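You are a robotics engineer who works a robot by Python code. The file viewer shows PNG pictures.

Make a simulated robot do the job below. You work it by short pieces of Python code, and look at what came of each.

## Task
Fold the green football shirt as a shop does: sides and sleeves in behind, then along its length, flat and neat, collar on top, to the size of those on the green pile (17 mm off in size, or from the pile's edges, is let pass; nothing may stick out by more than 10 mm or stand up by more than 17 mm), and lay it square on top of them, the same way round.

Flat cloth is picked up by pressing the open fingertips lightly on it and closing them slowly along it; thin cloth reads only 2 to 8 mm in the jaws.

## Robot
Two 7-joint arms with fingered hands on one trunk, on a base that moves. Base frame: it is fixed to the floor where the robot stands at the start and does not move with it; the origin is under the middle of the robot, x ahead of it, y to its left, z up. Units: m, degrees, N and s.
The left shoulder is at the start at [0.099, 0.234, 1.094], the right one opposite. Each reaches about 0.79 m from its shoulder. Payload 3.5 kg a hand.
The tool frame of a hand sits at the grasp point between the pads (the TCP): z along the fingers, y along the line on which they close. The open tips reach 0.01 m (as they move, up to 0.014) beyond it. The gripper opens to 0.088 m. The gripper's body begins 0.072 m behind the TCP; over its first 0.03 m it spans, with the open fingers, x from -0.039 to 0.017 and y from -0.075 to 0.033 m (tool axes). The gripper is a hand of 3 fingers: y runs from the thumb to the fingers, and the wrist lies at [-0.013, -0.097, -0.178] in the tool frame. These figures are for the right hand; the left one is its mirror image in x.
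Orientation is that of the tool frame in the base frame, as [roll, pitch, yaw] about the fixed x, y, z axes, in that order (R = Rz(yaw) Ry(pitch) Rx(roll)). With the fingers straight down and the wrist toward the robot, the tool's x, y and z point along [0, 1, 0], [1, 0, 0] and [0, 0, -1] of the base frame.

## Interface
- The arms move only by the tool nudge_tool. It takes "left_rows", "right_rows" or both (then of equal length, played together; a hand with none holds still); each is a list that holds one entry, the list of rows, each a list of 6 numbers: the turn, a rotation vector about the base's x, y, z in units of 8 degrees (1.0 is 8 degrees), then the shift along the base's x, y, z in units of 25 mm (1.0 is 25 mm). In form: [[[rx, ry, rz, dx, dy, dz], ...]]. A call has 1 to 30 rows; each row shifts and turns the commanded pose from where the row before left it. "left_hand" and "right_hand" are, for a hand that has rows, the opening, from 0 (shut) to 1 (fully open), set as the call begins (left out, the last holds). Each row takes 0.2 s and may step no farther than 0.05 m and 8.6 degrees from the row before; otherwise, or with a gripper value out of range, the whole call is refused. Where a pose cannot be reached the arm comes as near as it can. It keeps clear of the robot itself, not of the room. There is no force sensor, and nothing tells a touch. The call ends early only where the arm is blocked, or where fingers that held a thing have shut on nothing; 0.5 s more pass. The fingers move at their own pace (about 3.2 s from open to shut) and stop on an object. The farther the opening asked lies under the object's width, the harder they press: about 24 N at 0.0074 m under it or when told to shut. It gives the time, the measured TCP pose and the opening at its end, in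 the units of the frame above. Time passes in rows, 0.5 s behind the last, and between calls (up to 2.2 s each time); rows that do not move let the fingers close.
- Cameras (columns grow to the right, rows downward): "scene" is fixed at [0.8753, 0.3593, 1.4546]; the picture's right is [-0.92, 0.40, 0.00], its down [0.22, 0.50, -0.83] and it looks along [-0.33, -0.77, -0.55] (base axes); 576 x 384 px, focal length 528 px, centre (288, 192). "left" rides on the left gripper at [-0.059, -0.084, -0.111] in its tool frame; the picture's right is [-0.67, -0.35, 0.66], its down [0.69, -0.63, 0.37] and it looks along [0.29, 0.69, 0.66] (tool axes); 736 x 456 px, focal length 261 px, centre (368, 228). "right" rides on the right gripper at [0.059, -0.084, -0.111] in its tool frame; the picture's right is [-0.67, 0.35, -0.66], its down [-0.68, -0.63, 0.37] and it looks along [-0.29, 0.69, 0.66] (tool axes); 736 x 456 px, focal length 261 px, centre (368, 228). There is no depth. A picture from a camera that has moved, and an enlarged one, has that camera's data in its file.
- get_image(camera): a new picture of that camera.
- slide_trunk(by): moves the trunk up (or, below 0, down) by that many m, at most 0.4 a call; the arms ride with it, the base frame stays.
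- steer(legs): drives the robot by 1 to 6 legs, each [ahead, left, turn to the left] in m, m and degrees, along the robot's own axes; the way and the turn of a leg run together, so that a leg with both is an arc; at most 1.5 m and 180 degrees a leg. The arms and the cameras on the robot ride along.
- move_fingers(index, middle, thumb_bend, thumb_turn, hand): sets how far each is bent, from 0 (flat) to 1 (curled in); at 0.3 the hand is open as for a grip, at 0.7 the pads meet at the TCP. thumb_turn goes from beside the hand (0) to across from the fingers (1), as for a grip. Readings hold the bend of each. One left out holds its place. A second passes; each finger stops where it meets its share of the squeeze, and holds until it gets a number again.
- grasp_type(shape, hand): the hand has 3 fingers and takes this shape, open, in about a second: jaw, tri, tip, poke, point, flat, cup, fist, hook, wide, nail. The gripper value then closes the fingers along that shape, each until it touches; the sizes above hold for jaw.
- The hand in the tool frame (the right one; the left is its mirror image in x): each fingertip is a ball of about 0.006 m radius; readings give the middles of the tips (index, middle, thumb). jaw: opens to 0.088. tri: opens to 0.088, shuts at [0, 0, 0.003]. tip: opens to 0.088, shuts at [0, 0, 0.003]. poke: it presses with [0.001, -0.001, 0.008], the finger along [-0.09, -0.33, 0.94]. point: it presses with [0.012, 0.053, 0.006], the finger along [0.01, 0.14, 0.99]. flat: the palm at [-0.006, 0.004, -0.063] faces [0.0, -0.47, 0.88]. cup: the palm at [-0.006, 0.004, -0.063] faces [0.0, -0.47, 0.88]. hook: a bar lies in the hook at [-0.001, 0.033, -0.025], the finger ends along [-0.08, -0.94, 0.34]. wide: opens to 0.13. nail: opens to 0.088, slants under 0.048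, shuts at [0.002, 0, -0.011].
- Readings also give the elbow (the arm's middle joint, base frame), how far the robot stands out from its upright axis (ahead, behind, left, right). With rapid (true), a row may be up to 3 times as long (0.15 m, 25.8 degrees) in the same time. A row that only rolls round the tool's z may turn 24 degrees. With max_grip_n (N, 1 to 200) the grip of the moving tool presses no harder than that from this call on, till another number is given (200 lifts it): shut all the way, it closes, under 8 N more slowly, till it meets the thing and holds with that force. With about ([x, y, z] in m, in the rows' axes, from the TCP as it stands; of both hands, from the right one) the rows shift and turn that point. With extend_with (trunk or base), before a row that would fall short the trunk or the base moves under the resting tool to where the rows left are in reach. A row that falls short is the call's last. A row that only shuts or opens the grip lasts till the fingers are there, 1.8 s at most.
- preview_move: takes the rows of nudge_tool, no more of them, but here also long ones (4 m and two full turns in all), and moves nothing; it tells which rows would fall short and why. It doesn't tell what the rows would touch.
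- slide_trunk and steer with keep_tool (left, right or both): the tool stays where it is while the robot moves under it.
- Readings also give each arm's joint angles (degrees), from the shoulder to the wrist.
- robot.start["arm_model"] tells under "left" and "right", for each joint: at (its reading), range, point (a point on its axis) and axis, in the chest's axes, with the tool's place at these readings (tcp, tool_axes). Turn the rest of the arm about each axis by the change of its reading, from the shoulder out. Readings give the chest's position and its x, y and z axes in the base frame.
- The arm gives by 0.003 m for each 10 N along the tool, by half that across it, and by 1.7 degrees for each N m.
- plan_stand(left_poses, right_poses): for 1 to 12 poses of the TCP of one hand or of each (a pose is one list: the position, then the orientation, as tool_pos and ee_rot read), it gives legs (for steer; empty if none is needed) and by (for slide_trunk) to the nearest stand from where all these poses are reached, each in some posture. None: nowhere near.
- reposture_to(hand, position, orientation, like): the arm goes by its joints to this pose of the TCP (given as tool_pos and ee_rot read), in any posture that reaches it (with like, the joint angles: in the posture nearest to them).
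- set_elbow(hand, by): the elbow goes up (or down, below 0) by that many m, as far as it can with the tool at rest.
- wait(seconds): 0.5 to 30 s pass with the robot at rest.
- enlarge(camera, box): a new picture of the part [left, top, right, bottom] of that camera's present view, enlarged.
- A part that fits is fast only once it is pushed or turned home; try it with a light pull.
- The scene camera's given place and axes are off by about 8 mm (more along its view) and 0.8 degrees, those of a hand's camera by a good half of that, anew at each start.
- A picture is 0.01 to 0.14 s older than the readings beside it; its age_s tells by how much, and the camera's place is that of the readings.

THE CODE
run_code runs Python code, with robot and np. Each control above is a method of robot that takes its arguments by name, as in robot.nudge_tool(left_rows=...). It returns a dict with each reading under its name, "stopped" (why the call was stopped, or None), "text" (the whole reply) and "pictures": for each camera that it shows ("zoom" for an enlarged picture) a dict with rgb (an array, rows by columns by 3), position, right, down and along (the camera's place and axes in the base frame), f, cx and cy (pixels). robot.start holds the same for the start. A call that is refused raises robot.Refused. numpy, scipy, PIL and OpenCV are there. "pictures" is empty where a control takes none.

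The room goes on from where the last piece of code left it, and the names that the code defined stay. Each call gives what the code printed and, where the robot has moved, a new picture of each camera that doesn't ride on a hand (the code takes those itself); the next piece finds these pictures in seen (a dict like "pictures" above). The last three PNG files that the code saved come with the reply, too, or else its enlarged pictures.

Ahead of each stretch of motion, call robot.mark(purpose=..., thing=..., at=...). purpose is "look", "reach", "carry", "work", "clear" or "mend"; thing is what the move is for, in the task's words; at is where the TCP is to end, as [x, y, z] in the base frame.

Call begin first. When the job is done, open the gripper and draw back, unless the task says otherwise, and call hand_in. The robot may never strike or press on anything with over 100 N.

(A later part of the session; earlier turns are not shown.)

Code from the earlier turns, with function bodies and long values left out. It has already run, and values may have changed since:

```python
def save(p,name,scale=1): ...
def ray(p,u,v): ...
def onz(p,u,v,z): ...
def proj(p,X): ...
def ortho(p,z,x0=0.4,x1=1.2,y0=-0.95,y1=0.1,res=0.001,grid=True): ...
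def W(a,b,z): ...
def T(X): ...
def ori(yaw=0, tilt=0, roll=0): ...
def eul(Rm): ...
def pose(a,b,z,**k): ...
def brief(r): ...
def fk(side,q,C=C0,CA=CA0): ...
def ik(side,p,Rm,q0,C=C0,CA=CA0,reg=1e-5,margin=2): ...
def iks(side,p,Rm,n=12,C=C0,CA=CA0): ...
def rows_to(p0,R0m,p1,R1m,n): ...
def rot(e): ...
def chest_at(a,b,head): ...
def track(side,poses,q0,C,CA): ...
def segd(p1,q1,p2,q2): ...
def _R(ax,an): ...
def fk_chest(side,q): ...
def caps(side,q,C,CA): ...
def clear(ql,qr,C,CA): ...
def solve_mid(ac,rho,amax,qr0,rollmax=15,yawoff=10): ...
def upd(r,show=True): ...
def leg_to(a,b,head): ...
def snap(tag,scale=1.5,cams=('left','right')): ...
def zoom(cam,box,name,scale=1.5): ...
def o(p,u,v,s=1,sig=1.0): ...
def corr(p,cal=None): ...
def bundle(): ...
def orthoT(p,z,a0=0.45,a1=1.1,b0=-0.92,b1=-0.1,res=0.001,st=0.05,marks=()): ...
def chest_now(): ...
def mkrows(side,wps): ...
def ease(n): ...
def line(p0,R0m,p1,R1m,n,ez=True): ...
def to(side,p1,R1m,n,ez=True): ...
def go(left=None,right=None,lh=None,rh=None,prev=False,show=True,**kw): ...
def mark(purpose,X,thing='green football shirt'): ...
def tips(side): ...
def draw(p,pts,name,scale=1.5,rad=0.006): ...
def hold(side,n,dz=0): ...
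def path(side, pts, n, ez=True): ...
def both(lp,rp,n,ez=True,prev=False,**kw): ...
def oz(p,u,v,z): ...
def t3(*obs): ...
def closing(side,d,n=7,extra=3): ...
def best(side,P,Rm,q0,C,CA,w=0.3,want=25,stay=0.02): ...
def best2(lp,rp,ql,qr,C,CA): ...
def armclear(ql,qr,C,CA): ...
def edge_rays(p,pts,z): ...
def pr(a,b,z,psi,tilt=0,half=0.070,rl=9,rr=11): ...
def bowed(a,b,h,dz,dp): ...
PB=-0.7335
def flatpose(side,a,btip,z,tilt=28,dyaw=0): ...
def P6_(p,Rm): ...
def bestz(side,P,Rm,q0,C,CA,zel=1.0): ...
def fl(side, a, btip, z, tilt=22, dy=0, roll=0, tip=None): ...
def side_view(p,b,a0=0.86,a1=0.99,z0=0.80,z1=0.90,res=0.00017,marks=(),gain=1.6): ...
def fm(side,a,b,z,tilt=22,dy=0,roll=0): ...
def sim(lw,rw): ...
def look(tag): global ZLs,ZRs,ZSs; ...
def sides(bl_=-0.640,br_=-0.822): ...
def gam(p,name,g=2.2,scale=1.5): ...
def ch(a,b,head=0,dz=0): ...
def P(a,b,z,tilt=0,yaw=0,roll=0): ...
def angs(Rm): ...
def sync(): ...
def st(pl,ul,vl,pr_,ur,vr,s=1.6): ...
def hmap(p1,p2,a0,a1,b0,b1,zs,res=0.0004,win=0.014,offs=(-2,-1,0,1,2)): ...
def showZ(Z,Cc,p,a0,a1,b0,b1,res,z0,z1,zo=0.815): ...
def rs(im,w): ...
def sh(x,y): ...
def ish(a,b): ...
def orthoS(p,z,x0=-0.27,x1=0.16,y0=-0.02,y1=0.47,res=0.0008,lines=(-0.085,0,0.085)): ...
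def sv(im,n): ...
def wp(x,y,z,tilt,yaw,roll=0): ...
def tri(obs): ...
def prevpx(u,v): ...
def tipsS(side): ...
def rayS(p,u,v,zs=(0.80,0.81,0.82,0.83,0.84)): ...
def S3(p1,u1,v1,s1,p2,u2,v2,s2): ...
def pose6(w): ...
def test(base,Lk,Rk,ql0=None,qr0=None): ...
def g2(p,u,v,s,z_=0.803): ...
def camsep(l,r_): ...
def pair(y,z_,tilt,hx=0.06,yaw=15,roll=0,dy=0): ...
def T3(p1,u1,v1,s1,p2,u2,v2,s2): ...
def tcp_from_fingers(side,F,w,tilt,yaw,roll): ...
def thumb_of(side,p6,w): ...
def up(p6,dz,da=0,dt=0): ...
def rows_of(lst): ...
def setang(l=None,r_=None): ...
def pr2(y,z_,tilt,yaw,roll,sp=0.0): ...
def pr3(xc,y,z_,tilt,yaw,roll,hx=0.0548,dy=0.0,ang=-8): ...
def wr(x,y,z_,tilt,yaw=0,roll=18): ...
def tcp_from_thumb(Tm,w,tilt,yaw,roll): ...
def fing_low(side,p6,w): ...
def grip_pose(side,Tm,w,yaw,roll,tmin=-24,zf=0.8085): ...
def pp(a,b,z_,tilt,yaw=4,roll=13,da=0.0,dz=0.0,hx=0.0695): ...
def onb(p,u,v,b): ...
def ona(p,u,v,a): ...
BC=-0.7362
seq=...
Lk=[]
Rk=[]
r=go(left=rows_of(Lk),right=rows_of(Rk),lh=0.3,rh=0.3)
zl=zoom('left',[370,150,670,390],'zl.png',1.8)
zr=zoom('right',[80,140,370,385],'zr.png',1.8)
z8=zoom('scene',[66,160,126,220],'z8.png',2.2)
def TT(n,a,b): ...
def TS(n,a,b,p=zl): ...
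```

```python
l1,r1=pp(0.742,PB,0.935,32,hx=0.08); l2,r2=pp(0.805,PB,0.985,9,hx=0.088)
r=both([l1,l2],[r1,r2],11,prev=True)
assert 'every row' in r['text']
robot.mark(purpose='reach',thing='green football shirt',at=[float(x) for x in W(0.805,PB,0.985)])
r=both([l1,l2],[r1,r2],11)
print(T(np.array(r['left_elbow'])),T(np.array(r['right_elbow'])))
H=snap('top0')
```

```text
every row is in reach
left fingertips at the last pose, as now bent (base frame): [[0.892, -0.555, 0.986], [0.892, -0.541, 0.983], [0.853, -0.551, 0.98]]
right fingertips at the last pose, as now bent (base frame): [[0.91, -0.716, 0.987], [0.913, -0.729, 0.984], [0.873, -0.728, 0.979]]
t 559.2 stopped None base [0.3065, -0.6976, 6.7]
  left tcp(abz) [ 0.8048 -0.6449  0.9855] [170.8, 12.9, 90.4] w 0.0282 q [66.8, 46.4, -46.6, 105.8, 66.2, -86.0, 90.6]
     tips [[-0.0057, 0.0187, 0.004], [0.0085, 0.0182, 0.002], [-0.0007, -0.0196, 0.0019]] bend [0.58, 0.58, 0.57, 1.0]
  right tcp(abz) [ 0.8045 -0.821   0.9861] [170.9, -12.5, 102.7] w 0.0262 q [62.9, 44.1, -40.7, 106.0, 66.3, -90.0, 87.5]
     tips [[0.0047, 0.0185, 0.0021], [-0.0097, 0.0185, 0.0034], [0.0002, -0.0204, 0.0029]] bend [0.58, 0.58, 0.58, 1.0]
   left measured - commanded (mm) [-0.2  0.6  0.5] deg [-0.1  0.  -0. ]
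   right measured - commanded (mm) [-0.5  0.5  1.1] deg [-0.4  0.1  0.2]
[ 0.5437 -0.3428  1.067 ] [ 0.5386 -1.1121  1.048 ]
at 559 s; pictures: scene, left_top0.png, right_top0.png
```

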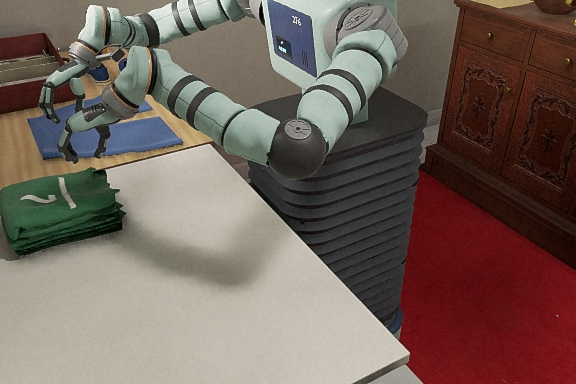

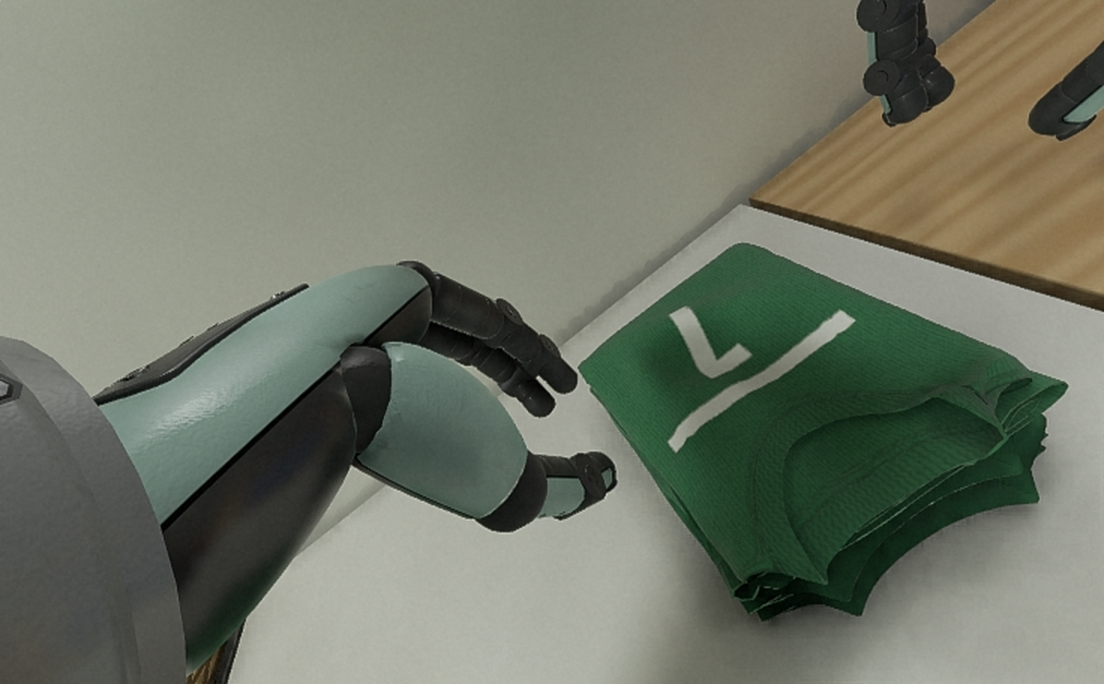

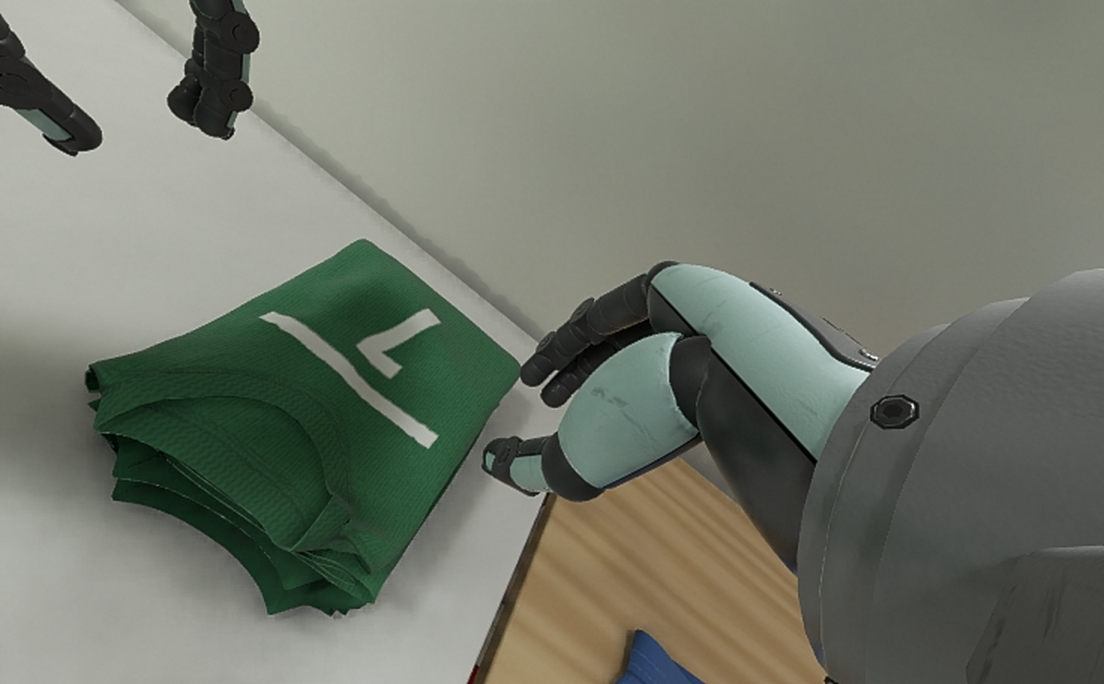

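```python
zl=zoom('left',[375,145,725,425],'zl.png',1.8)
zr=zoom('right',[45,145,360,425],'zr.png',1.8)
zs=np.arange(0.835,0.895,0.0007)
out=hmap(zl,zr,0.735,0.985,-0.845,-0.625,zs)
im=showZ(out[0],out[1],zl,0.735,0.985,-0.845,-0.625,0.0004,0.845,0.885,zo=0.866)
sv(im,'hm.png')
Z,C=out[0],out[1]
def grid(Z,C,a0=0.735,a1=0.985,b0=-0.845,b1=-0.625,res=0.0004,as_=np.arange(0.96,0.745,-0.015),bs=np.arange(-0.655,-0.83,-0.016)):
    print('      ',' '.join(f'{-b:5.3f}' for b in bs))
    for a in as_:
        row=[]
        for b in bs:
            i=int((a1-a)/res); j=int((b1-b)/res); z=Z[i-6:i+6,j-6:j+6]; c=C[i-6:i+6,j-6:j+6]
            row.append(f'{np.median(z[c>0.45])*1000:5.0f}' if (c>0.45).mean()>0.4 else '    .')
        print(f'{a:.3f} ',' '.join(row))
grid(Z,C)
```

```text
0.655 0.671 0.687 0.703 0.719 0.735 0.751 0.767 0.783 0.799 0.815
0.960    871   866   875   876   876   875   873   873   871   870   866
0.945    873   873   878   879   882   878   883   881   879   871   863
0.930    871     .   889   895   895   894   894   895   891   871   864
0.915    863   873   879   895   876   878   877   895   895   846   864
0.900    862     .   878     .   867   870   876   876   862     .   863
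0.885    857     .   838   864   864   862   862     .   875   874   861
0.870    856     .   860   853   866   862   860   842   841   849   858
0.855    855   868   870   872   868   864   860   841   864   868   856
0.840    850   868   870   885   867   867   860   860   862   866   855
0.825    858     .   871   889   883   881   876   881   879     .   854
0.810      .     .   873     .   865   862   860   859   858   859   854
0.795    853     .   874   870   866   868   860   860     .   859   853
0.780      .     .   873   864     .   855   856     .     .     .     .
0.765      .     .   875   857     .   835     .   860     .     .     .
0.750    886     .     .     .     .     .   835     .     .     .     .
at 559 s; pictures: zl.png, zr.png, hm.png
```

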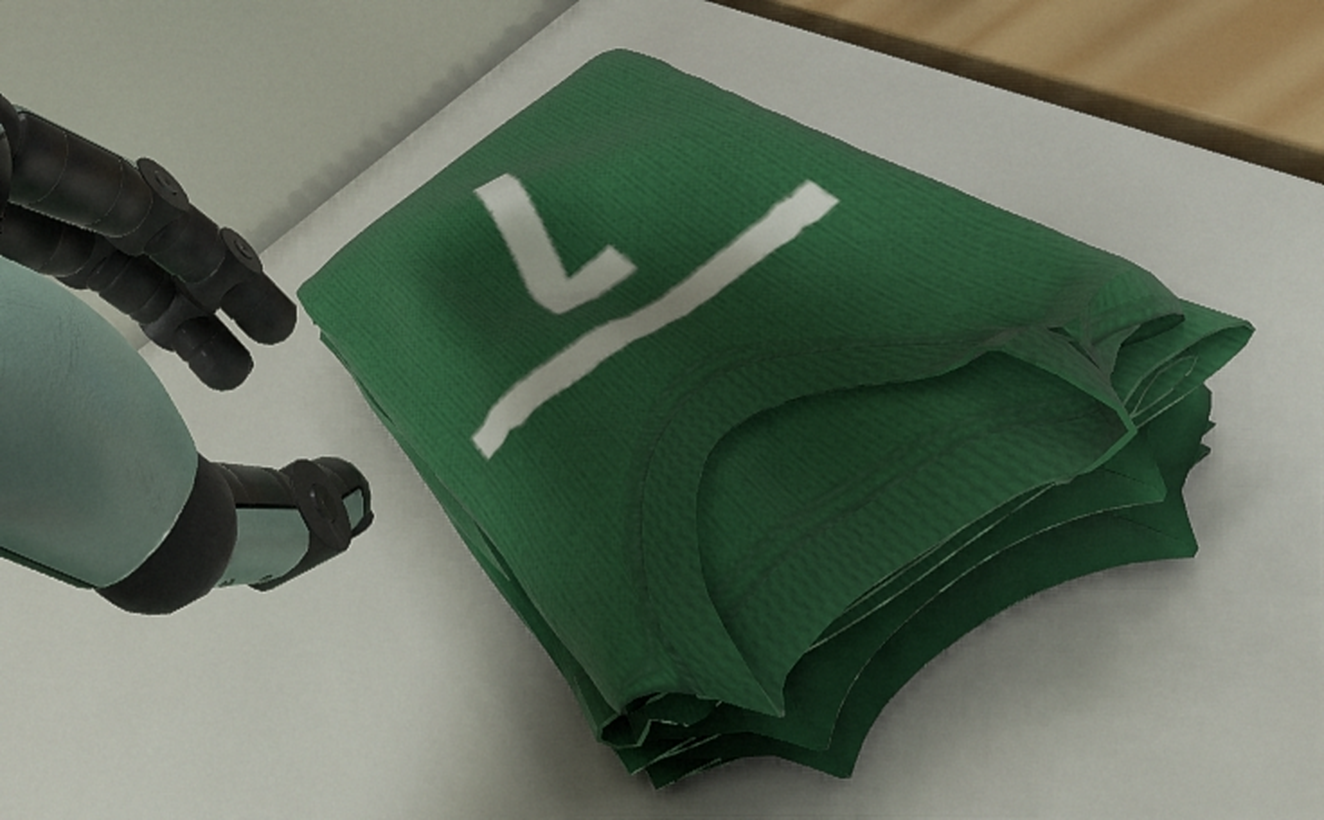

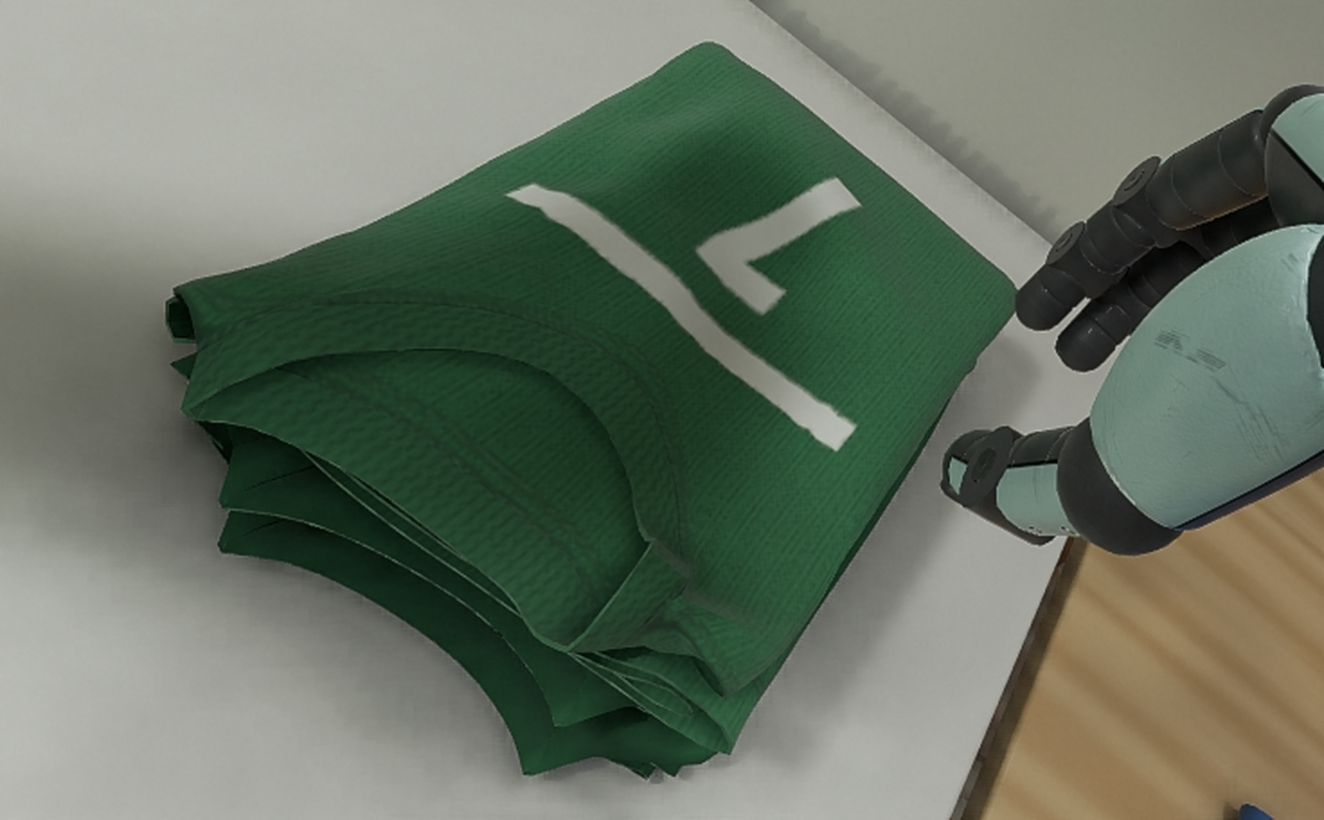

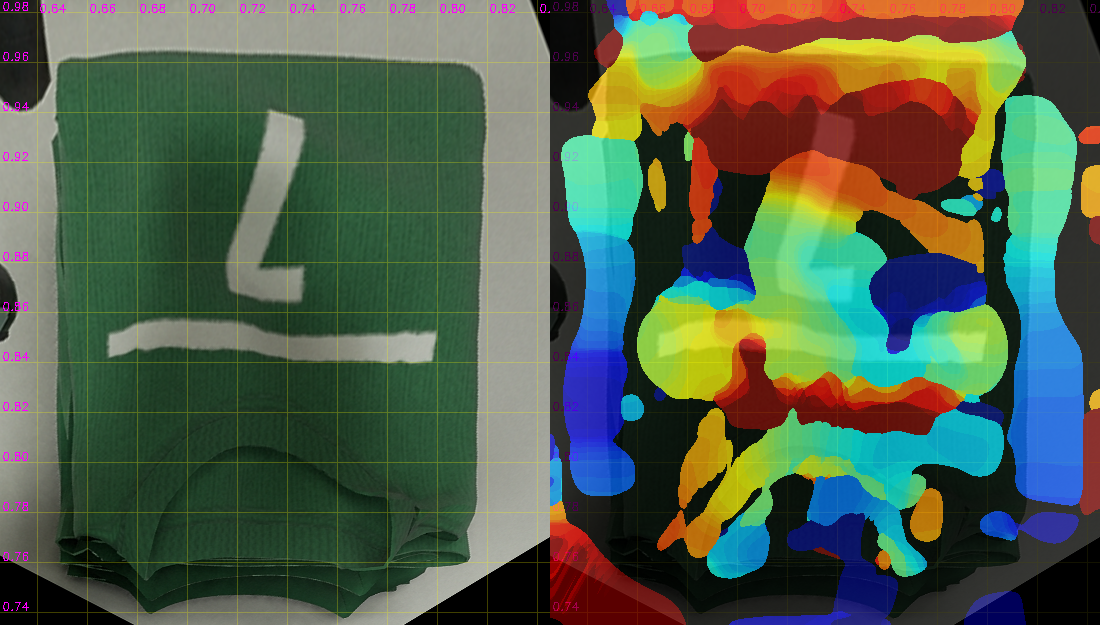

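```python
a1_=zoom('left',[600,215,730,345],'a1.png',1.6)
a2_=zoom('right',[165,300,295,425],'a2.png',1.6)
imL=orthoT(zl,0.850,0.735,0.985,-0.845,-0.625,0.0004,0.02); imR=orthoT(zr,0.850,0.735,0.985,-0.845,-0.625,0.0004,0.02)
sv(np.hstack([imL,imR]),'o.png')
print(T(corr(zl)['position']),T(corr(zr)['position']))
```

```text
[ 0.7075 -0.6687  1.0868] [ 0.6984 -0.7976  1.0961]
at 559 s; pictures: a1.png, a2.png, o.png
```

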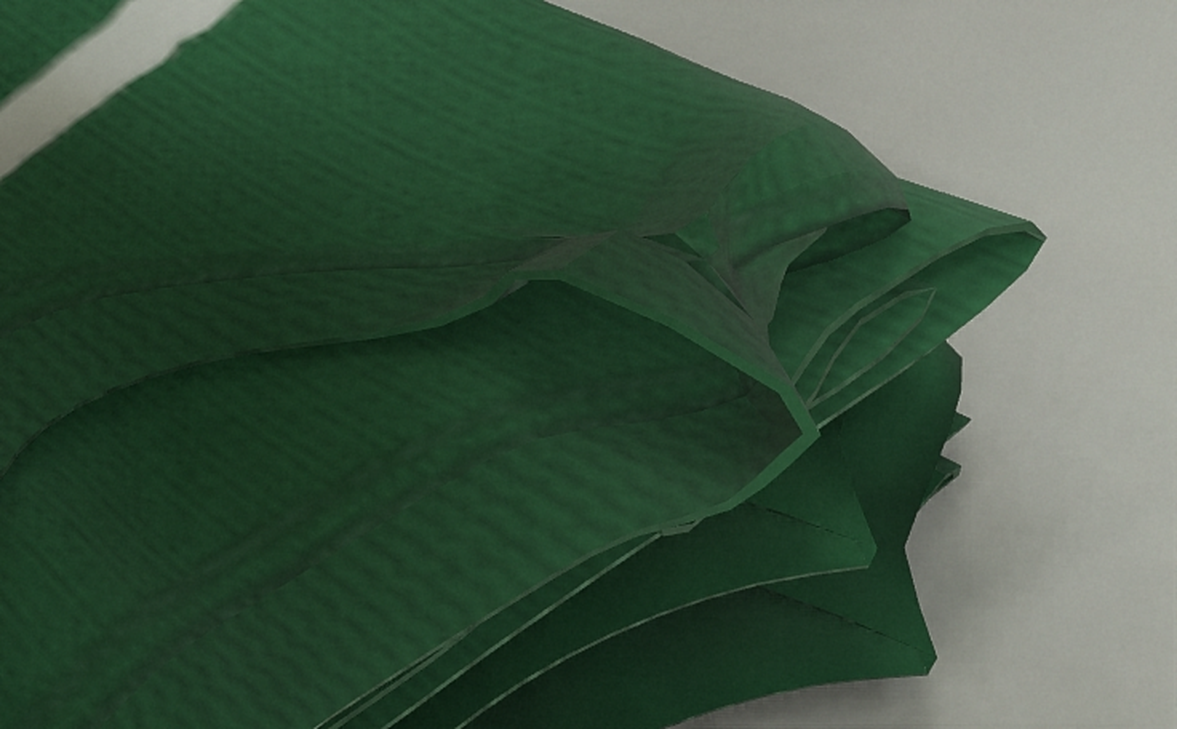

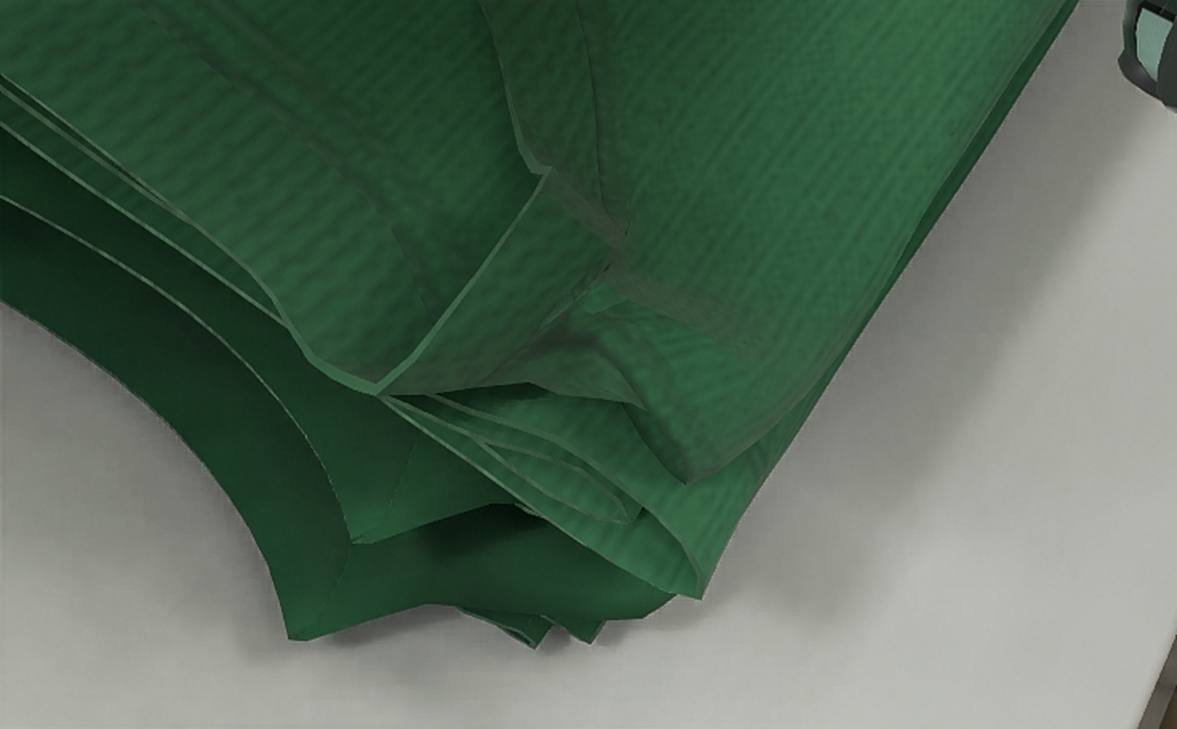

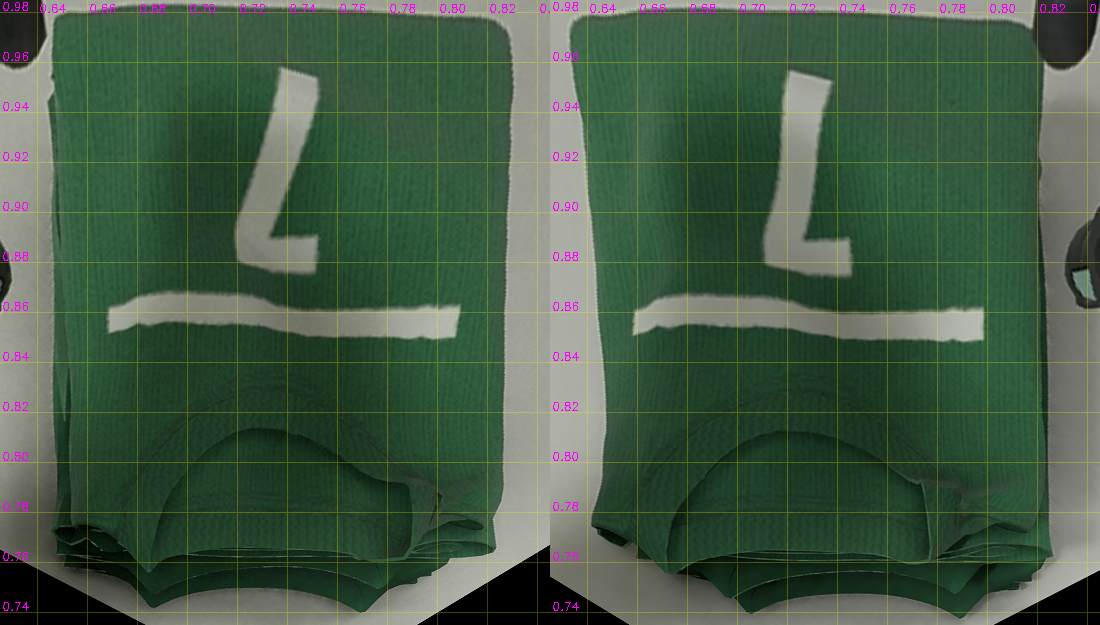

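```python
robot.mark(purpose='reach',thing='green football shirt',at=[float(x) for x in W(0.87,PB,0.86)])
r=upd(robot.grasp_type(shape='flat',hand='left'))
r=upd(robot.grasp_type(shape='flat',hand='right'))
H=snap('flat0')
z9=zoom('scene',[0,40,200,200],'z9.png',1.8)
```

```text
t 560.1 stopped None base [0.3065, -0.6976, 6.7]
  left tcp(abz) [ 0.8051 -0.6448  0.9851] [170.7, 12.8, 90.4] w 0.0806 q [66.8, 46.4, -46.6, 105.8, 66.1, -86.0, 90.6]
     tips [[-0.0086, 0.0795, -0.018], [0.0089, 0.0859, -0.0137], [-0.0398, 0.0439, -0.0397]] bend [0.02, 0.03, 0.34, 0.11]
  right tcp(abz) [ 0.8048 -0.8213  0.9856] [170.9, -12.5, 102.7] w 0.0262 q [62.9, 44.1, -40.7, 106.0, 66.2, -89.9, 87.5]
     tips [[0.0047, 0.0185, 0.0021], [-0.0097, 0.0185, 0.0034], [0.0002, -0.0204, 0.0029]] bend [0.58, 0.58, 0.58, 1.0]
t 561.0 stopped None base [0.3065, -0.6976, 6.7]
  left tcp(abz) [ 0.8051 -0.6448  0.9852] [170.7, 12.8, 90.4] w 0.0 q [66.8, 46.4, -46.6, 105.8, 66.1, -86.0, 90.6]
     tips [[-0.0103, 0.0813, -0.0212], [0.0095, 0.0892, -0.0154], [-0.0338, 0.0488, -0.0398]] bend [0.0, 0.0, 0.7, 0.0]
  right tcp(abz) [ 0.8048 -0.8212  0.9857] [170.9, -12.5, 102.7] w 0.0806 q [62.9, 44.1, -40.7, 106.0, 66.2, -89.9, 87.5]
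     tips [[0.0087, 0.0782, -0.0182], [-0.009, 0.0852, -0.0123], [0.0401, 0.0436, -0.0385]] bend [0.03, 0.02, 0.71, 0.22]
at 561 s; pictures: scene, left_flat0.png, right_flat0.png, z9.png
```

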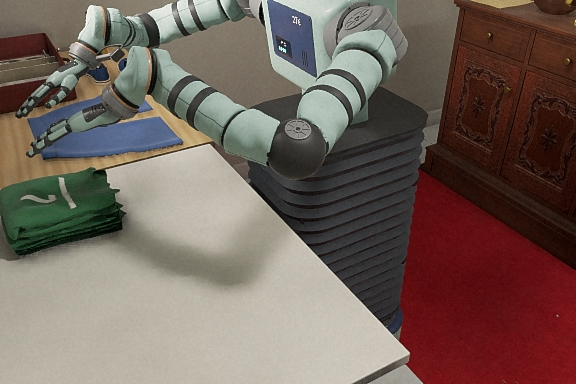

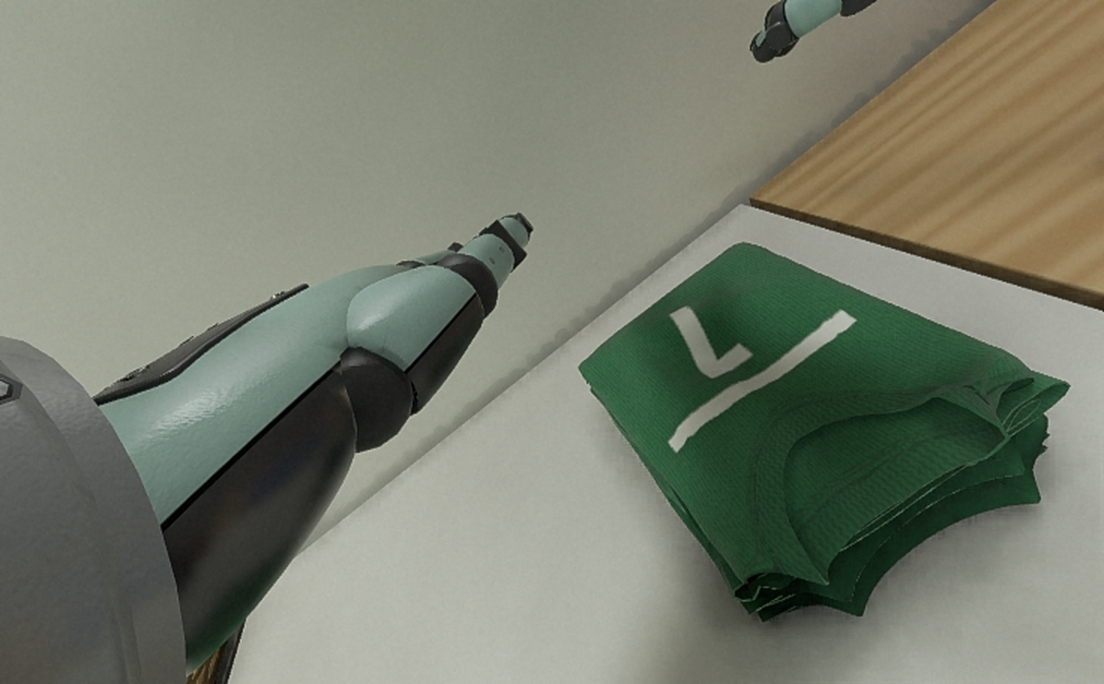

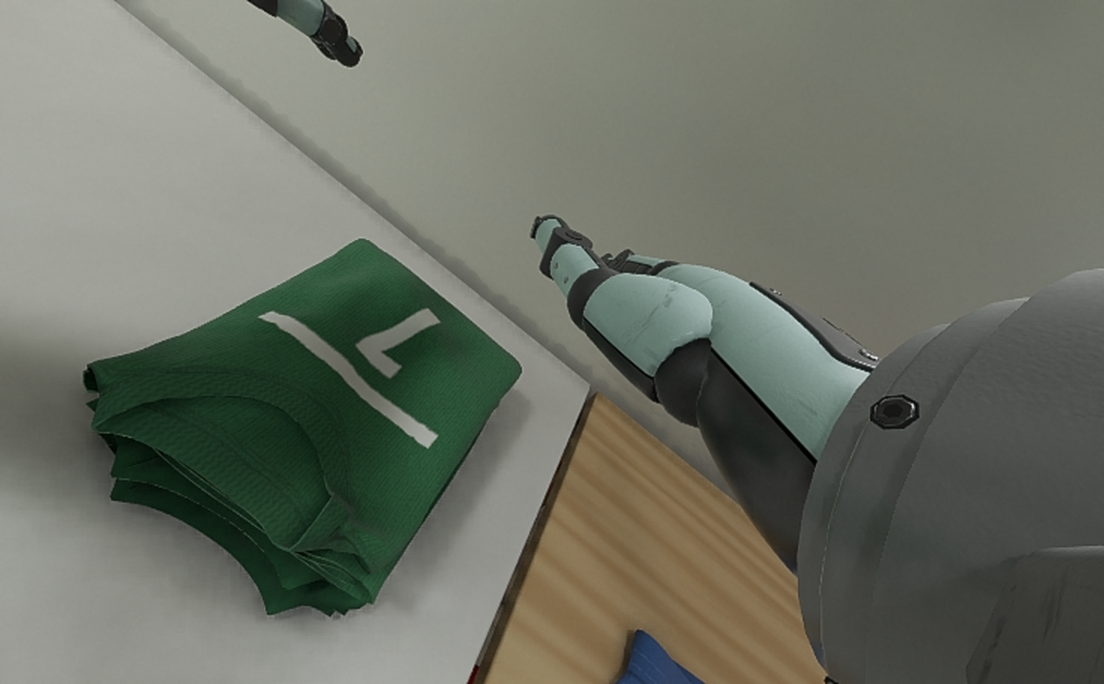

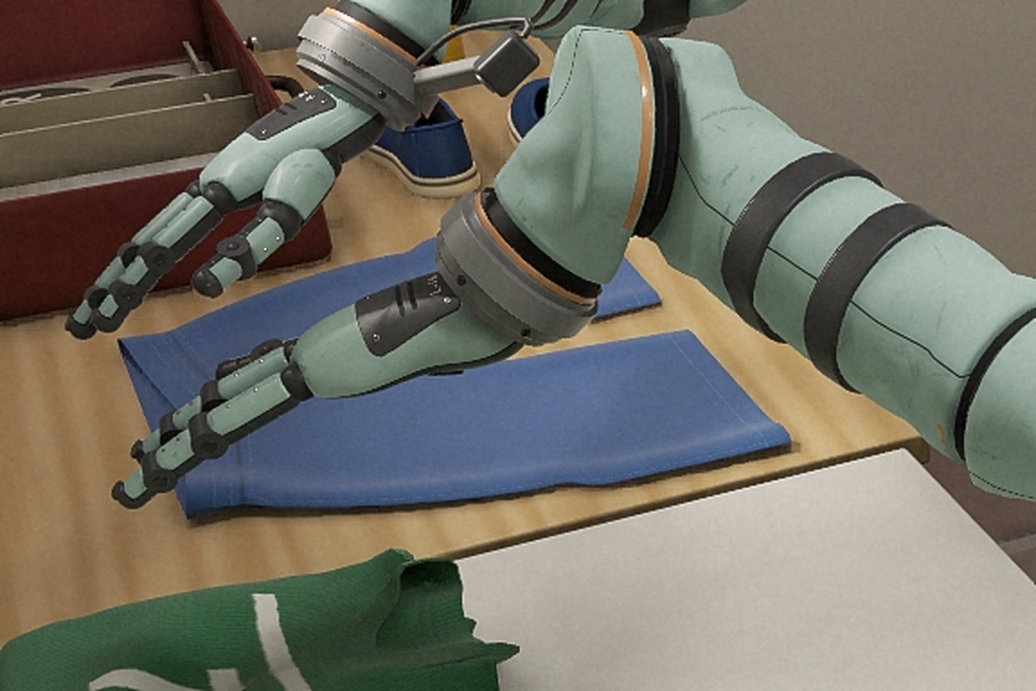

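```python
FM=np.array([0,0.0853,-0.0183])
def fp(side,a,b,z,tilt,yaw,roll,m=FM):
    sx=-1 if side=='left' else 1
    R=ori(tilt=tilt,yaw=yaw*sx,roll=roll*sx); t=T(W(a,b,z)-R@(m*np.array([sx,1,1])))
    return (t[0],t[1],t[2],tilt,yaw*sx,roll*sx)
def parts(side,p):
    sx=-1 if side=='left' else 1; R=ori(tilt=p[3],yaw=p[4],roll=p[5]); o=W(*p[:3])
    for n,v in [('index',(0.0103,0.0813,-0.0212)),('middle',(-0.0095,0.0892,-0.0154)),('thumb',(0.0338,0.0488,-0.0398)),('palm',(-0.006,0.004,-0.063)),('cam',(0.059,-0.084,-0.111)),('wrist',(-0.013,-0.097,-0.178))]:
        print('  ',side,n,np.round(T(o+R@(np.array(v)*[sx,1,1])),4))
PC=-0.733
def pat(a,h,z,tilt=13,yaw=20,roll=0): return fp('left',a,PC+h,z,tilt,yaw,roll),fp('right',a,PC-h,z,tilt,yaw,roll)
l3,r3=pat(0.952,0.040,0.862); parts('left',l3); parts('right',r3)
l2,r2=pat(0.952,0.040,0.900)
print(np.round(l3,4),np.round(r3,4),camsep(l3,r3))
r=both([l2,l3],[r2,r3],14,prev=True)
```

```text
left index [ 0.9442 -0.7011  0.8639]
   left middle [ 0.9594 -0.6856  0.8601]
   left thumb [ 0.9025 -0.7109  0.8747]
   left palm [ 0.8702 -0.6568  0.8873]
   left cam [ 0.7572 -0.6849  0.9142]
   left wrist [ 0.7558 -0.6077  0.9766]
   right index [ 0.9442 -0.7649  0.8639]
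   right middle [ 0.9594 -0.7804  0.8601]
   right thumb [ 0.9025 -0.7551  0.8747]
   right palm [ 0.8702 -0.8092  0.8873]
   right cam [ 0.7572 -0.7811  0.9142]
   right wrist [ 0.7558 -0.8583  0.9766]
[  0.8778  -0.666    0.825   13.     -20.       0.    ] [ 0.8778 -0.8     0.825  13.     20.      0.    ] (0.096, array([ 0.757, -0.685,  0.914]), array([ 0.756, -0.608,  0.977]), 0.251)
every row is in reach
left fingertips at the last pose, as now bent (base frame): [[1.017, -0.589, 0.864], [1.03, -0.573, 0.86], [0.976, -0.604, 0.875]]
right fingertips at the last pose, as now bent (base frame): [[1.023, -0.655, 0.861], [1.039, -0.667, 0.857], [0.975, -0.644, 0.872]]
at 561 s; pictures: scene
```

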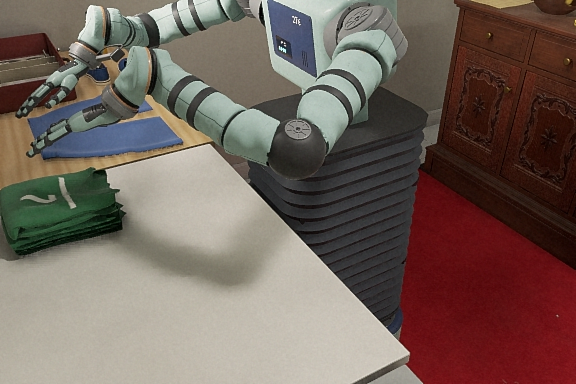

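```python
l2,r2=pat(0.951,0.041,0.905); l25,r25=pat(0.952,0.040,0.882); l3,r3=pat(0.952,0.040,0.861)
robot.mark(purpose='work',thing='green football shirt',at=[float(x) for x in W(l3[0],PC,l3[2])])
r=both([l2,l25,l3],[r2,r25,r3],16)
print([np.round(T(t),4) for t in tips('left')],[np.round(T(t),4) for t in tips('right')])
print(T(np.array(r['left_elbow'])),T(np.array(r['right_elbow'])))
H2=snap('pat0')
z7b=zoom('scene',[0,160,144,264],'z7.png',2.0)
```

```text
t 564.7 stopped None base [0.3065, -0.6976, 6.7]
  left tcp(abz) [ 0.8774 -0.6656  0.8243] [166.8, 0.2, 76.6] w 0.0 q [61.8, 30.5, -55.8, 73.4, 42.5, -52.0, 56.7]
     tips [[-0.0103, 0.0813, -0.0212], [0.0082, 0.0905, -0.0166], [-0.0338, 0.0488, -0.0398]] bend [0.0, 0.0, 0.7, 0.0]
  right tcp(abz) [ 0.877  -0.7991  0.8249] [166.9, -0.2, 116.5] w 0.0 q [59.0, 29.6, -50.7, 74.0, 42.6, -53.9, 52.6]
     tips [[0.0095, 0.0809, -0.021], [-0.0095, 0.0876, -0.014], [0.0337, 0.0465, -0.039]] bend [0.0, 0.0, 0.7, 0.0]
   left measured - commanded (mm) [-0.4  0.4  0.3] deg [-0.2 -0.1  0.1]
   right measured - commanded (mm) [-0.8  0.9  0.9] deg [ 0.2 -0.  -0. ]
[array([ 0.9438, -0.7005,  0.8635]), array([ 0.9595, -0.6865,  0.8611]), array([ 0.9021, -0.7103,  0.8743])] [array([ 0.9433, -0.765 ,  0.8637]), array([ 0.9575, -0.7801,  0.8584]), array([ 0.8998, -0.7551,  0.8735])]
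[ 0.546  -0.4105  1.005 ] [ 0.5397 -1.0488  0.993 ]
at 566 s; pictures: scene, left_pat0.png, right_pat0.png, z7.png
```

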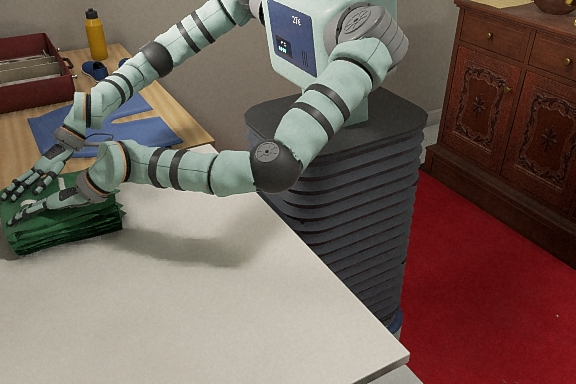

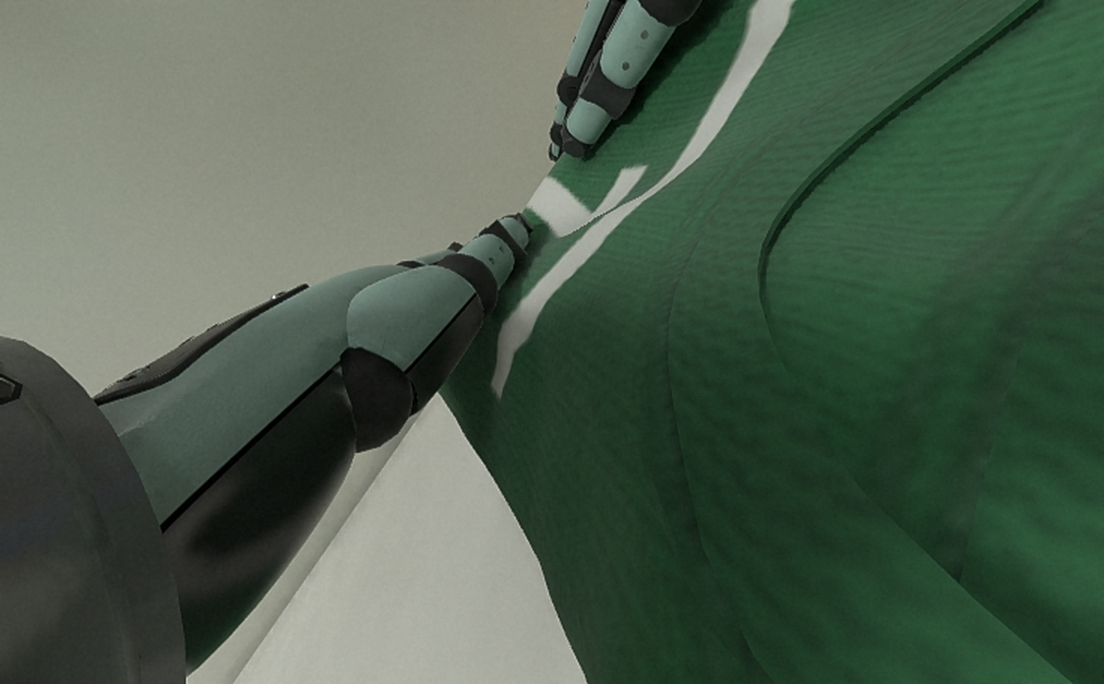

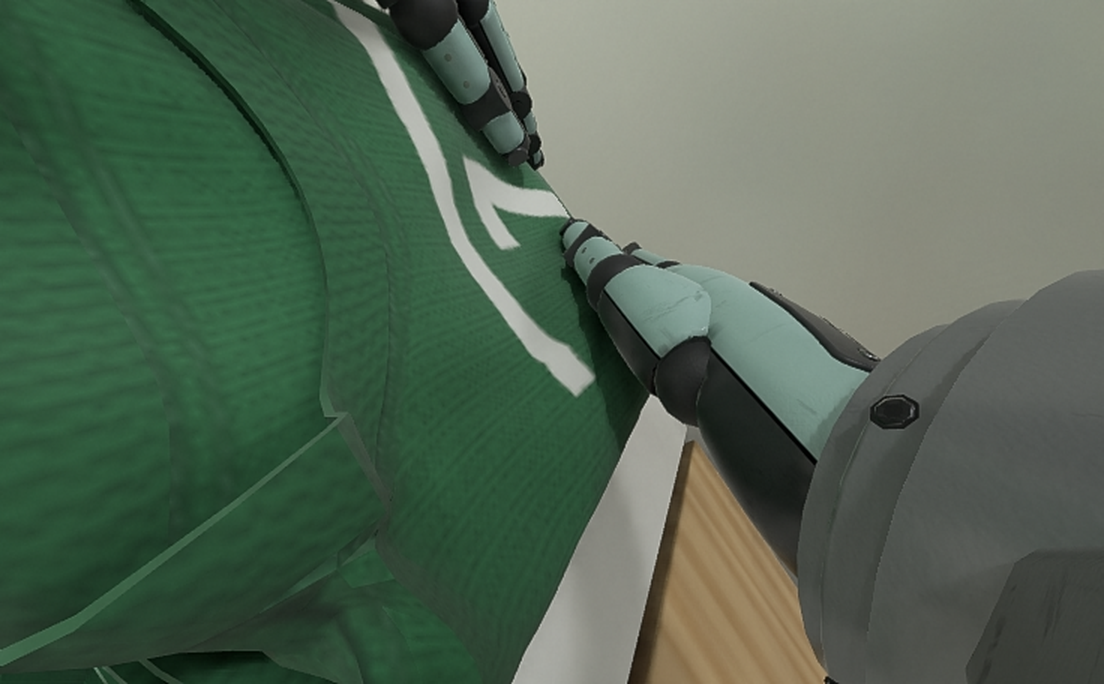

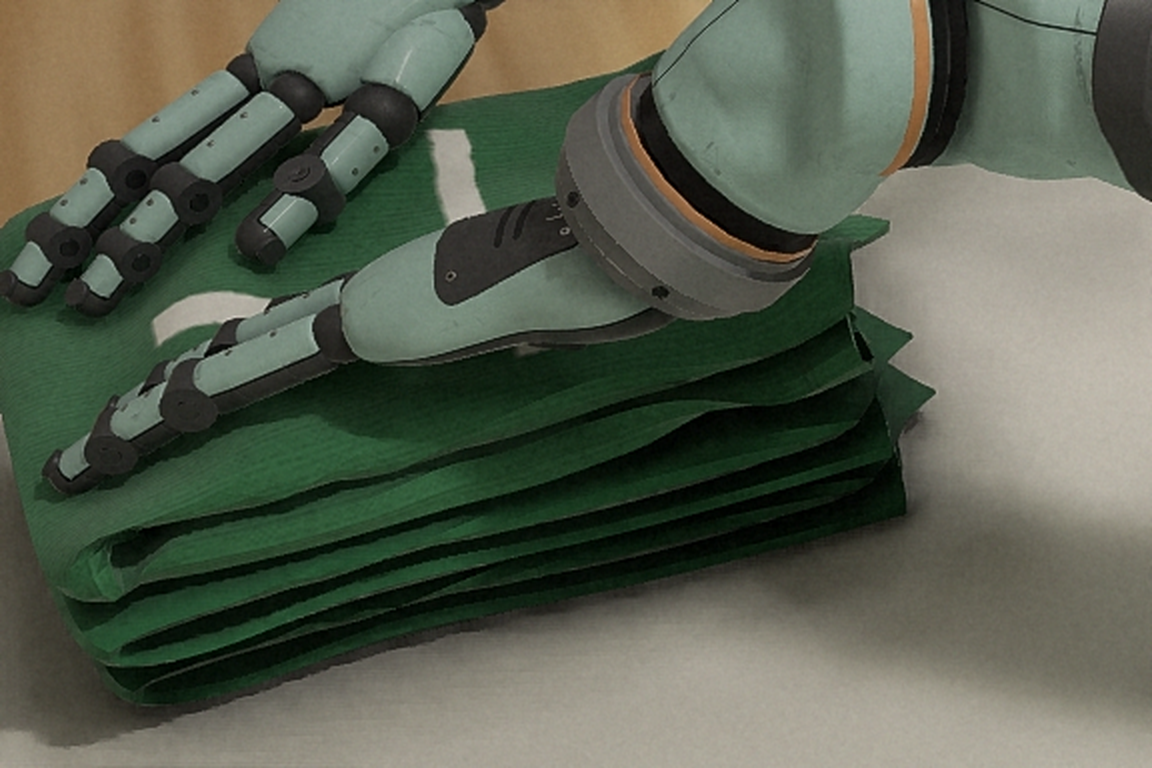

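```python
zz=[0.859,0.857,0.857,0.857,0.859,0.864,0.872,0.883,0.894,0.902,0.906]
Lk=[pat(0.952,0.040,z)[0] for z in zz]; Rk=[pat(0.952,0.040,z)[1] for z in zz]
robot.mark(purpose='work',thing='green football shirt',at=[float(x) for x in W(Lk[-1][0],PC,Lk[-1][2])])
r=go(left=rows_of(Lk),right=rows_of(Rk)); setang(Lk[-1],Rk[-1])
H3=snap('pat1')
z7c=zoom('scene',[0,160,144,264],'z7.png',2.0)
```

```text
t 568.2 stopped None base [0.3065, -0.6976, 6.7]
  left tcp(abz) [ 0.8782 -0.6659  0.8696] [166.9, 0.2, 76.6] w 0.0806 q [65.2, 33.6, -54.9, 78.5, 48.5, -58.4, 58.4]
     tips [[-0.0102, 0.0799, -0.0193], [0.0089, 0.0884, -0.0156], [-0.0338, 0.0488, -0.0398]] bend [0.0, 0.0, 0.7, 0.0]
  right tcp(abz) [ 0.8773 -0.7993  0.8696] [167.0, -0.2, 116.5] w 0.0806 q [62.1, 32.6, -49.8, 79.2, 48.2, -60.6, 54.8]
     tips [[0.0089, 0.0798, -0.0218], [-0.0094, 0.087, -0.0139], [0.0337, 0.0465, -0.039]] bend [0.01, 0.0, 0.7, 0.0]
   left measured - commanded (mm) [0.4 0.1 0.6] deg [-0.2 -0.1  0.1]
   right measured - commanded (mm) [-0.5  0.7  0.6] deg [ 0.2  0.1 -0. ]
at 568 s; pictures: scene, left_pat1.png, right_pat1.png, z7.png
```

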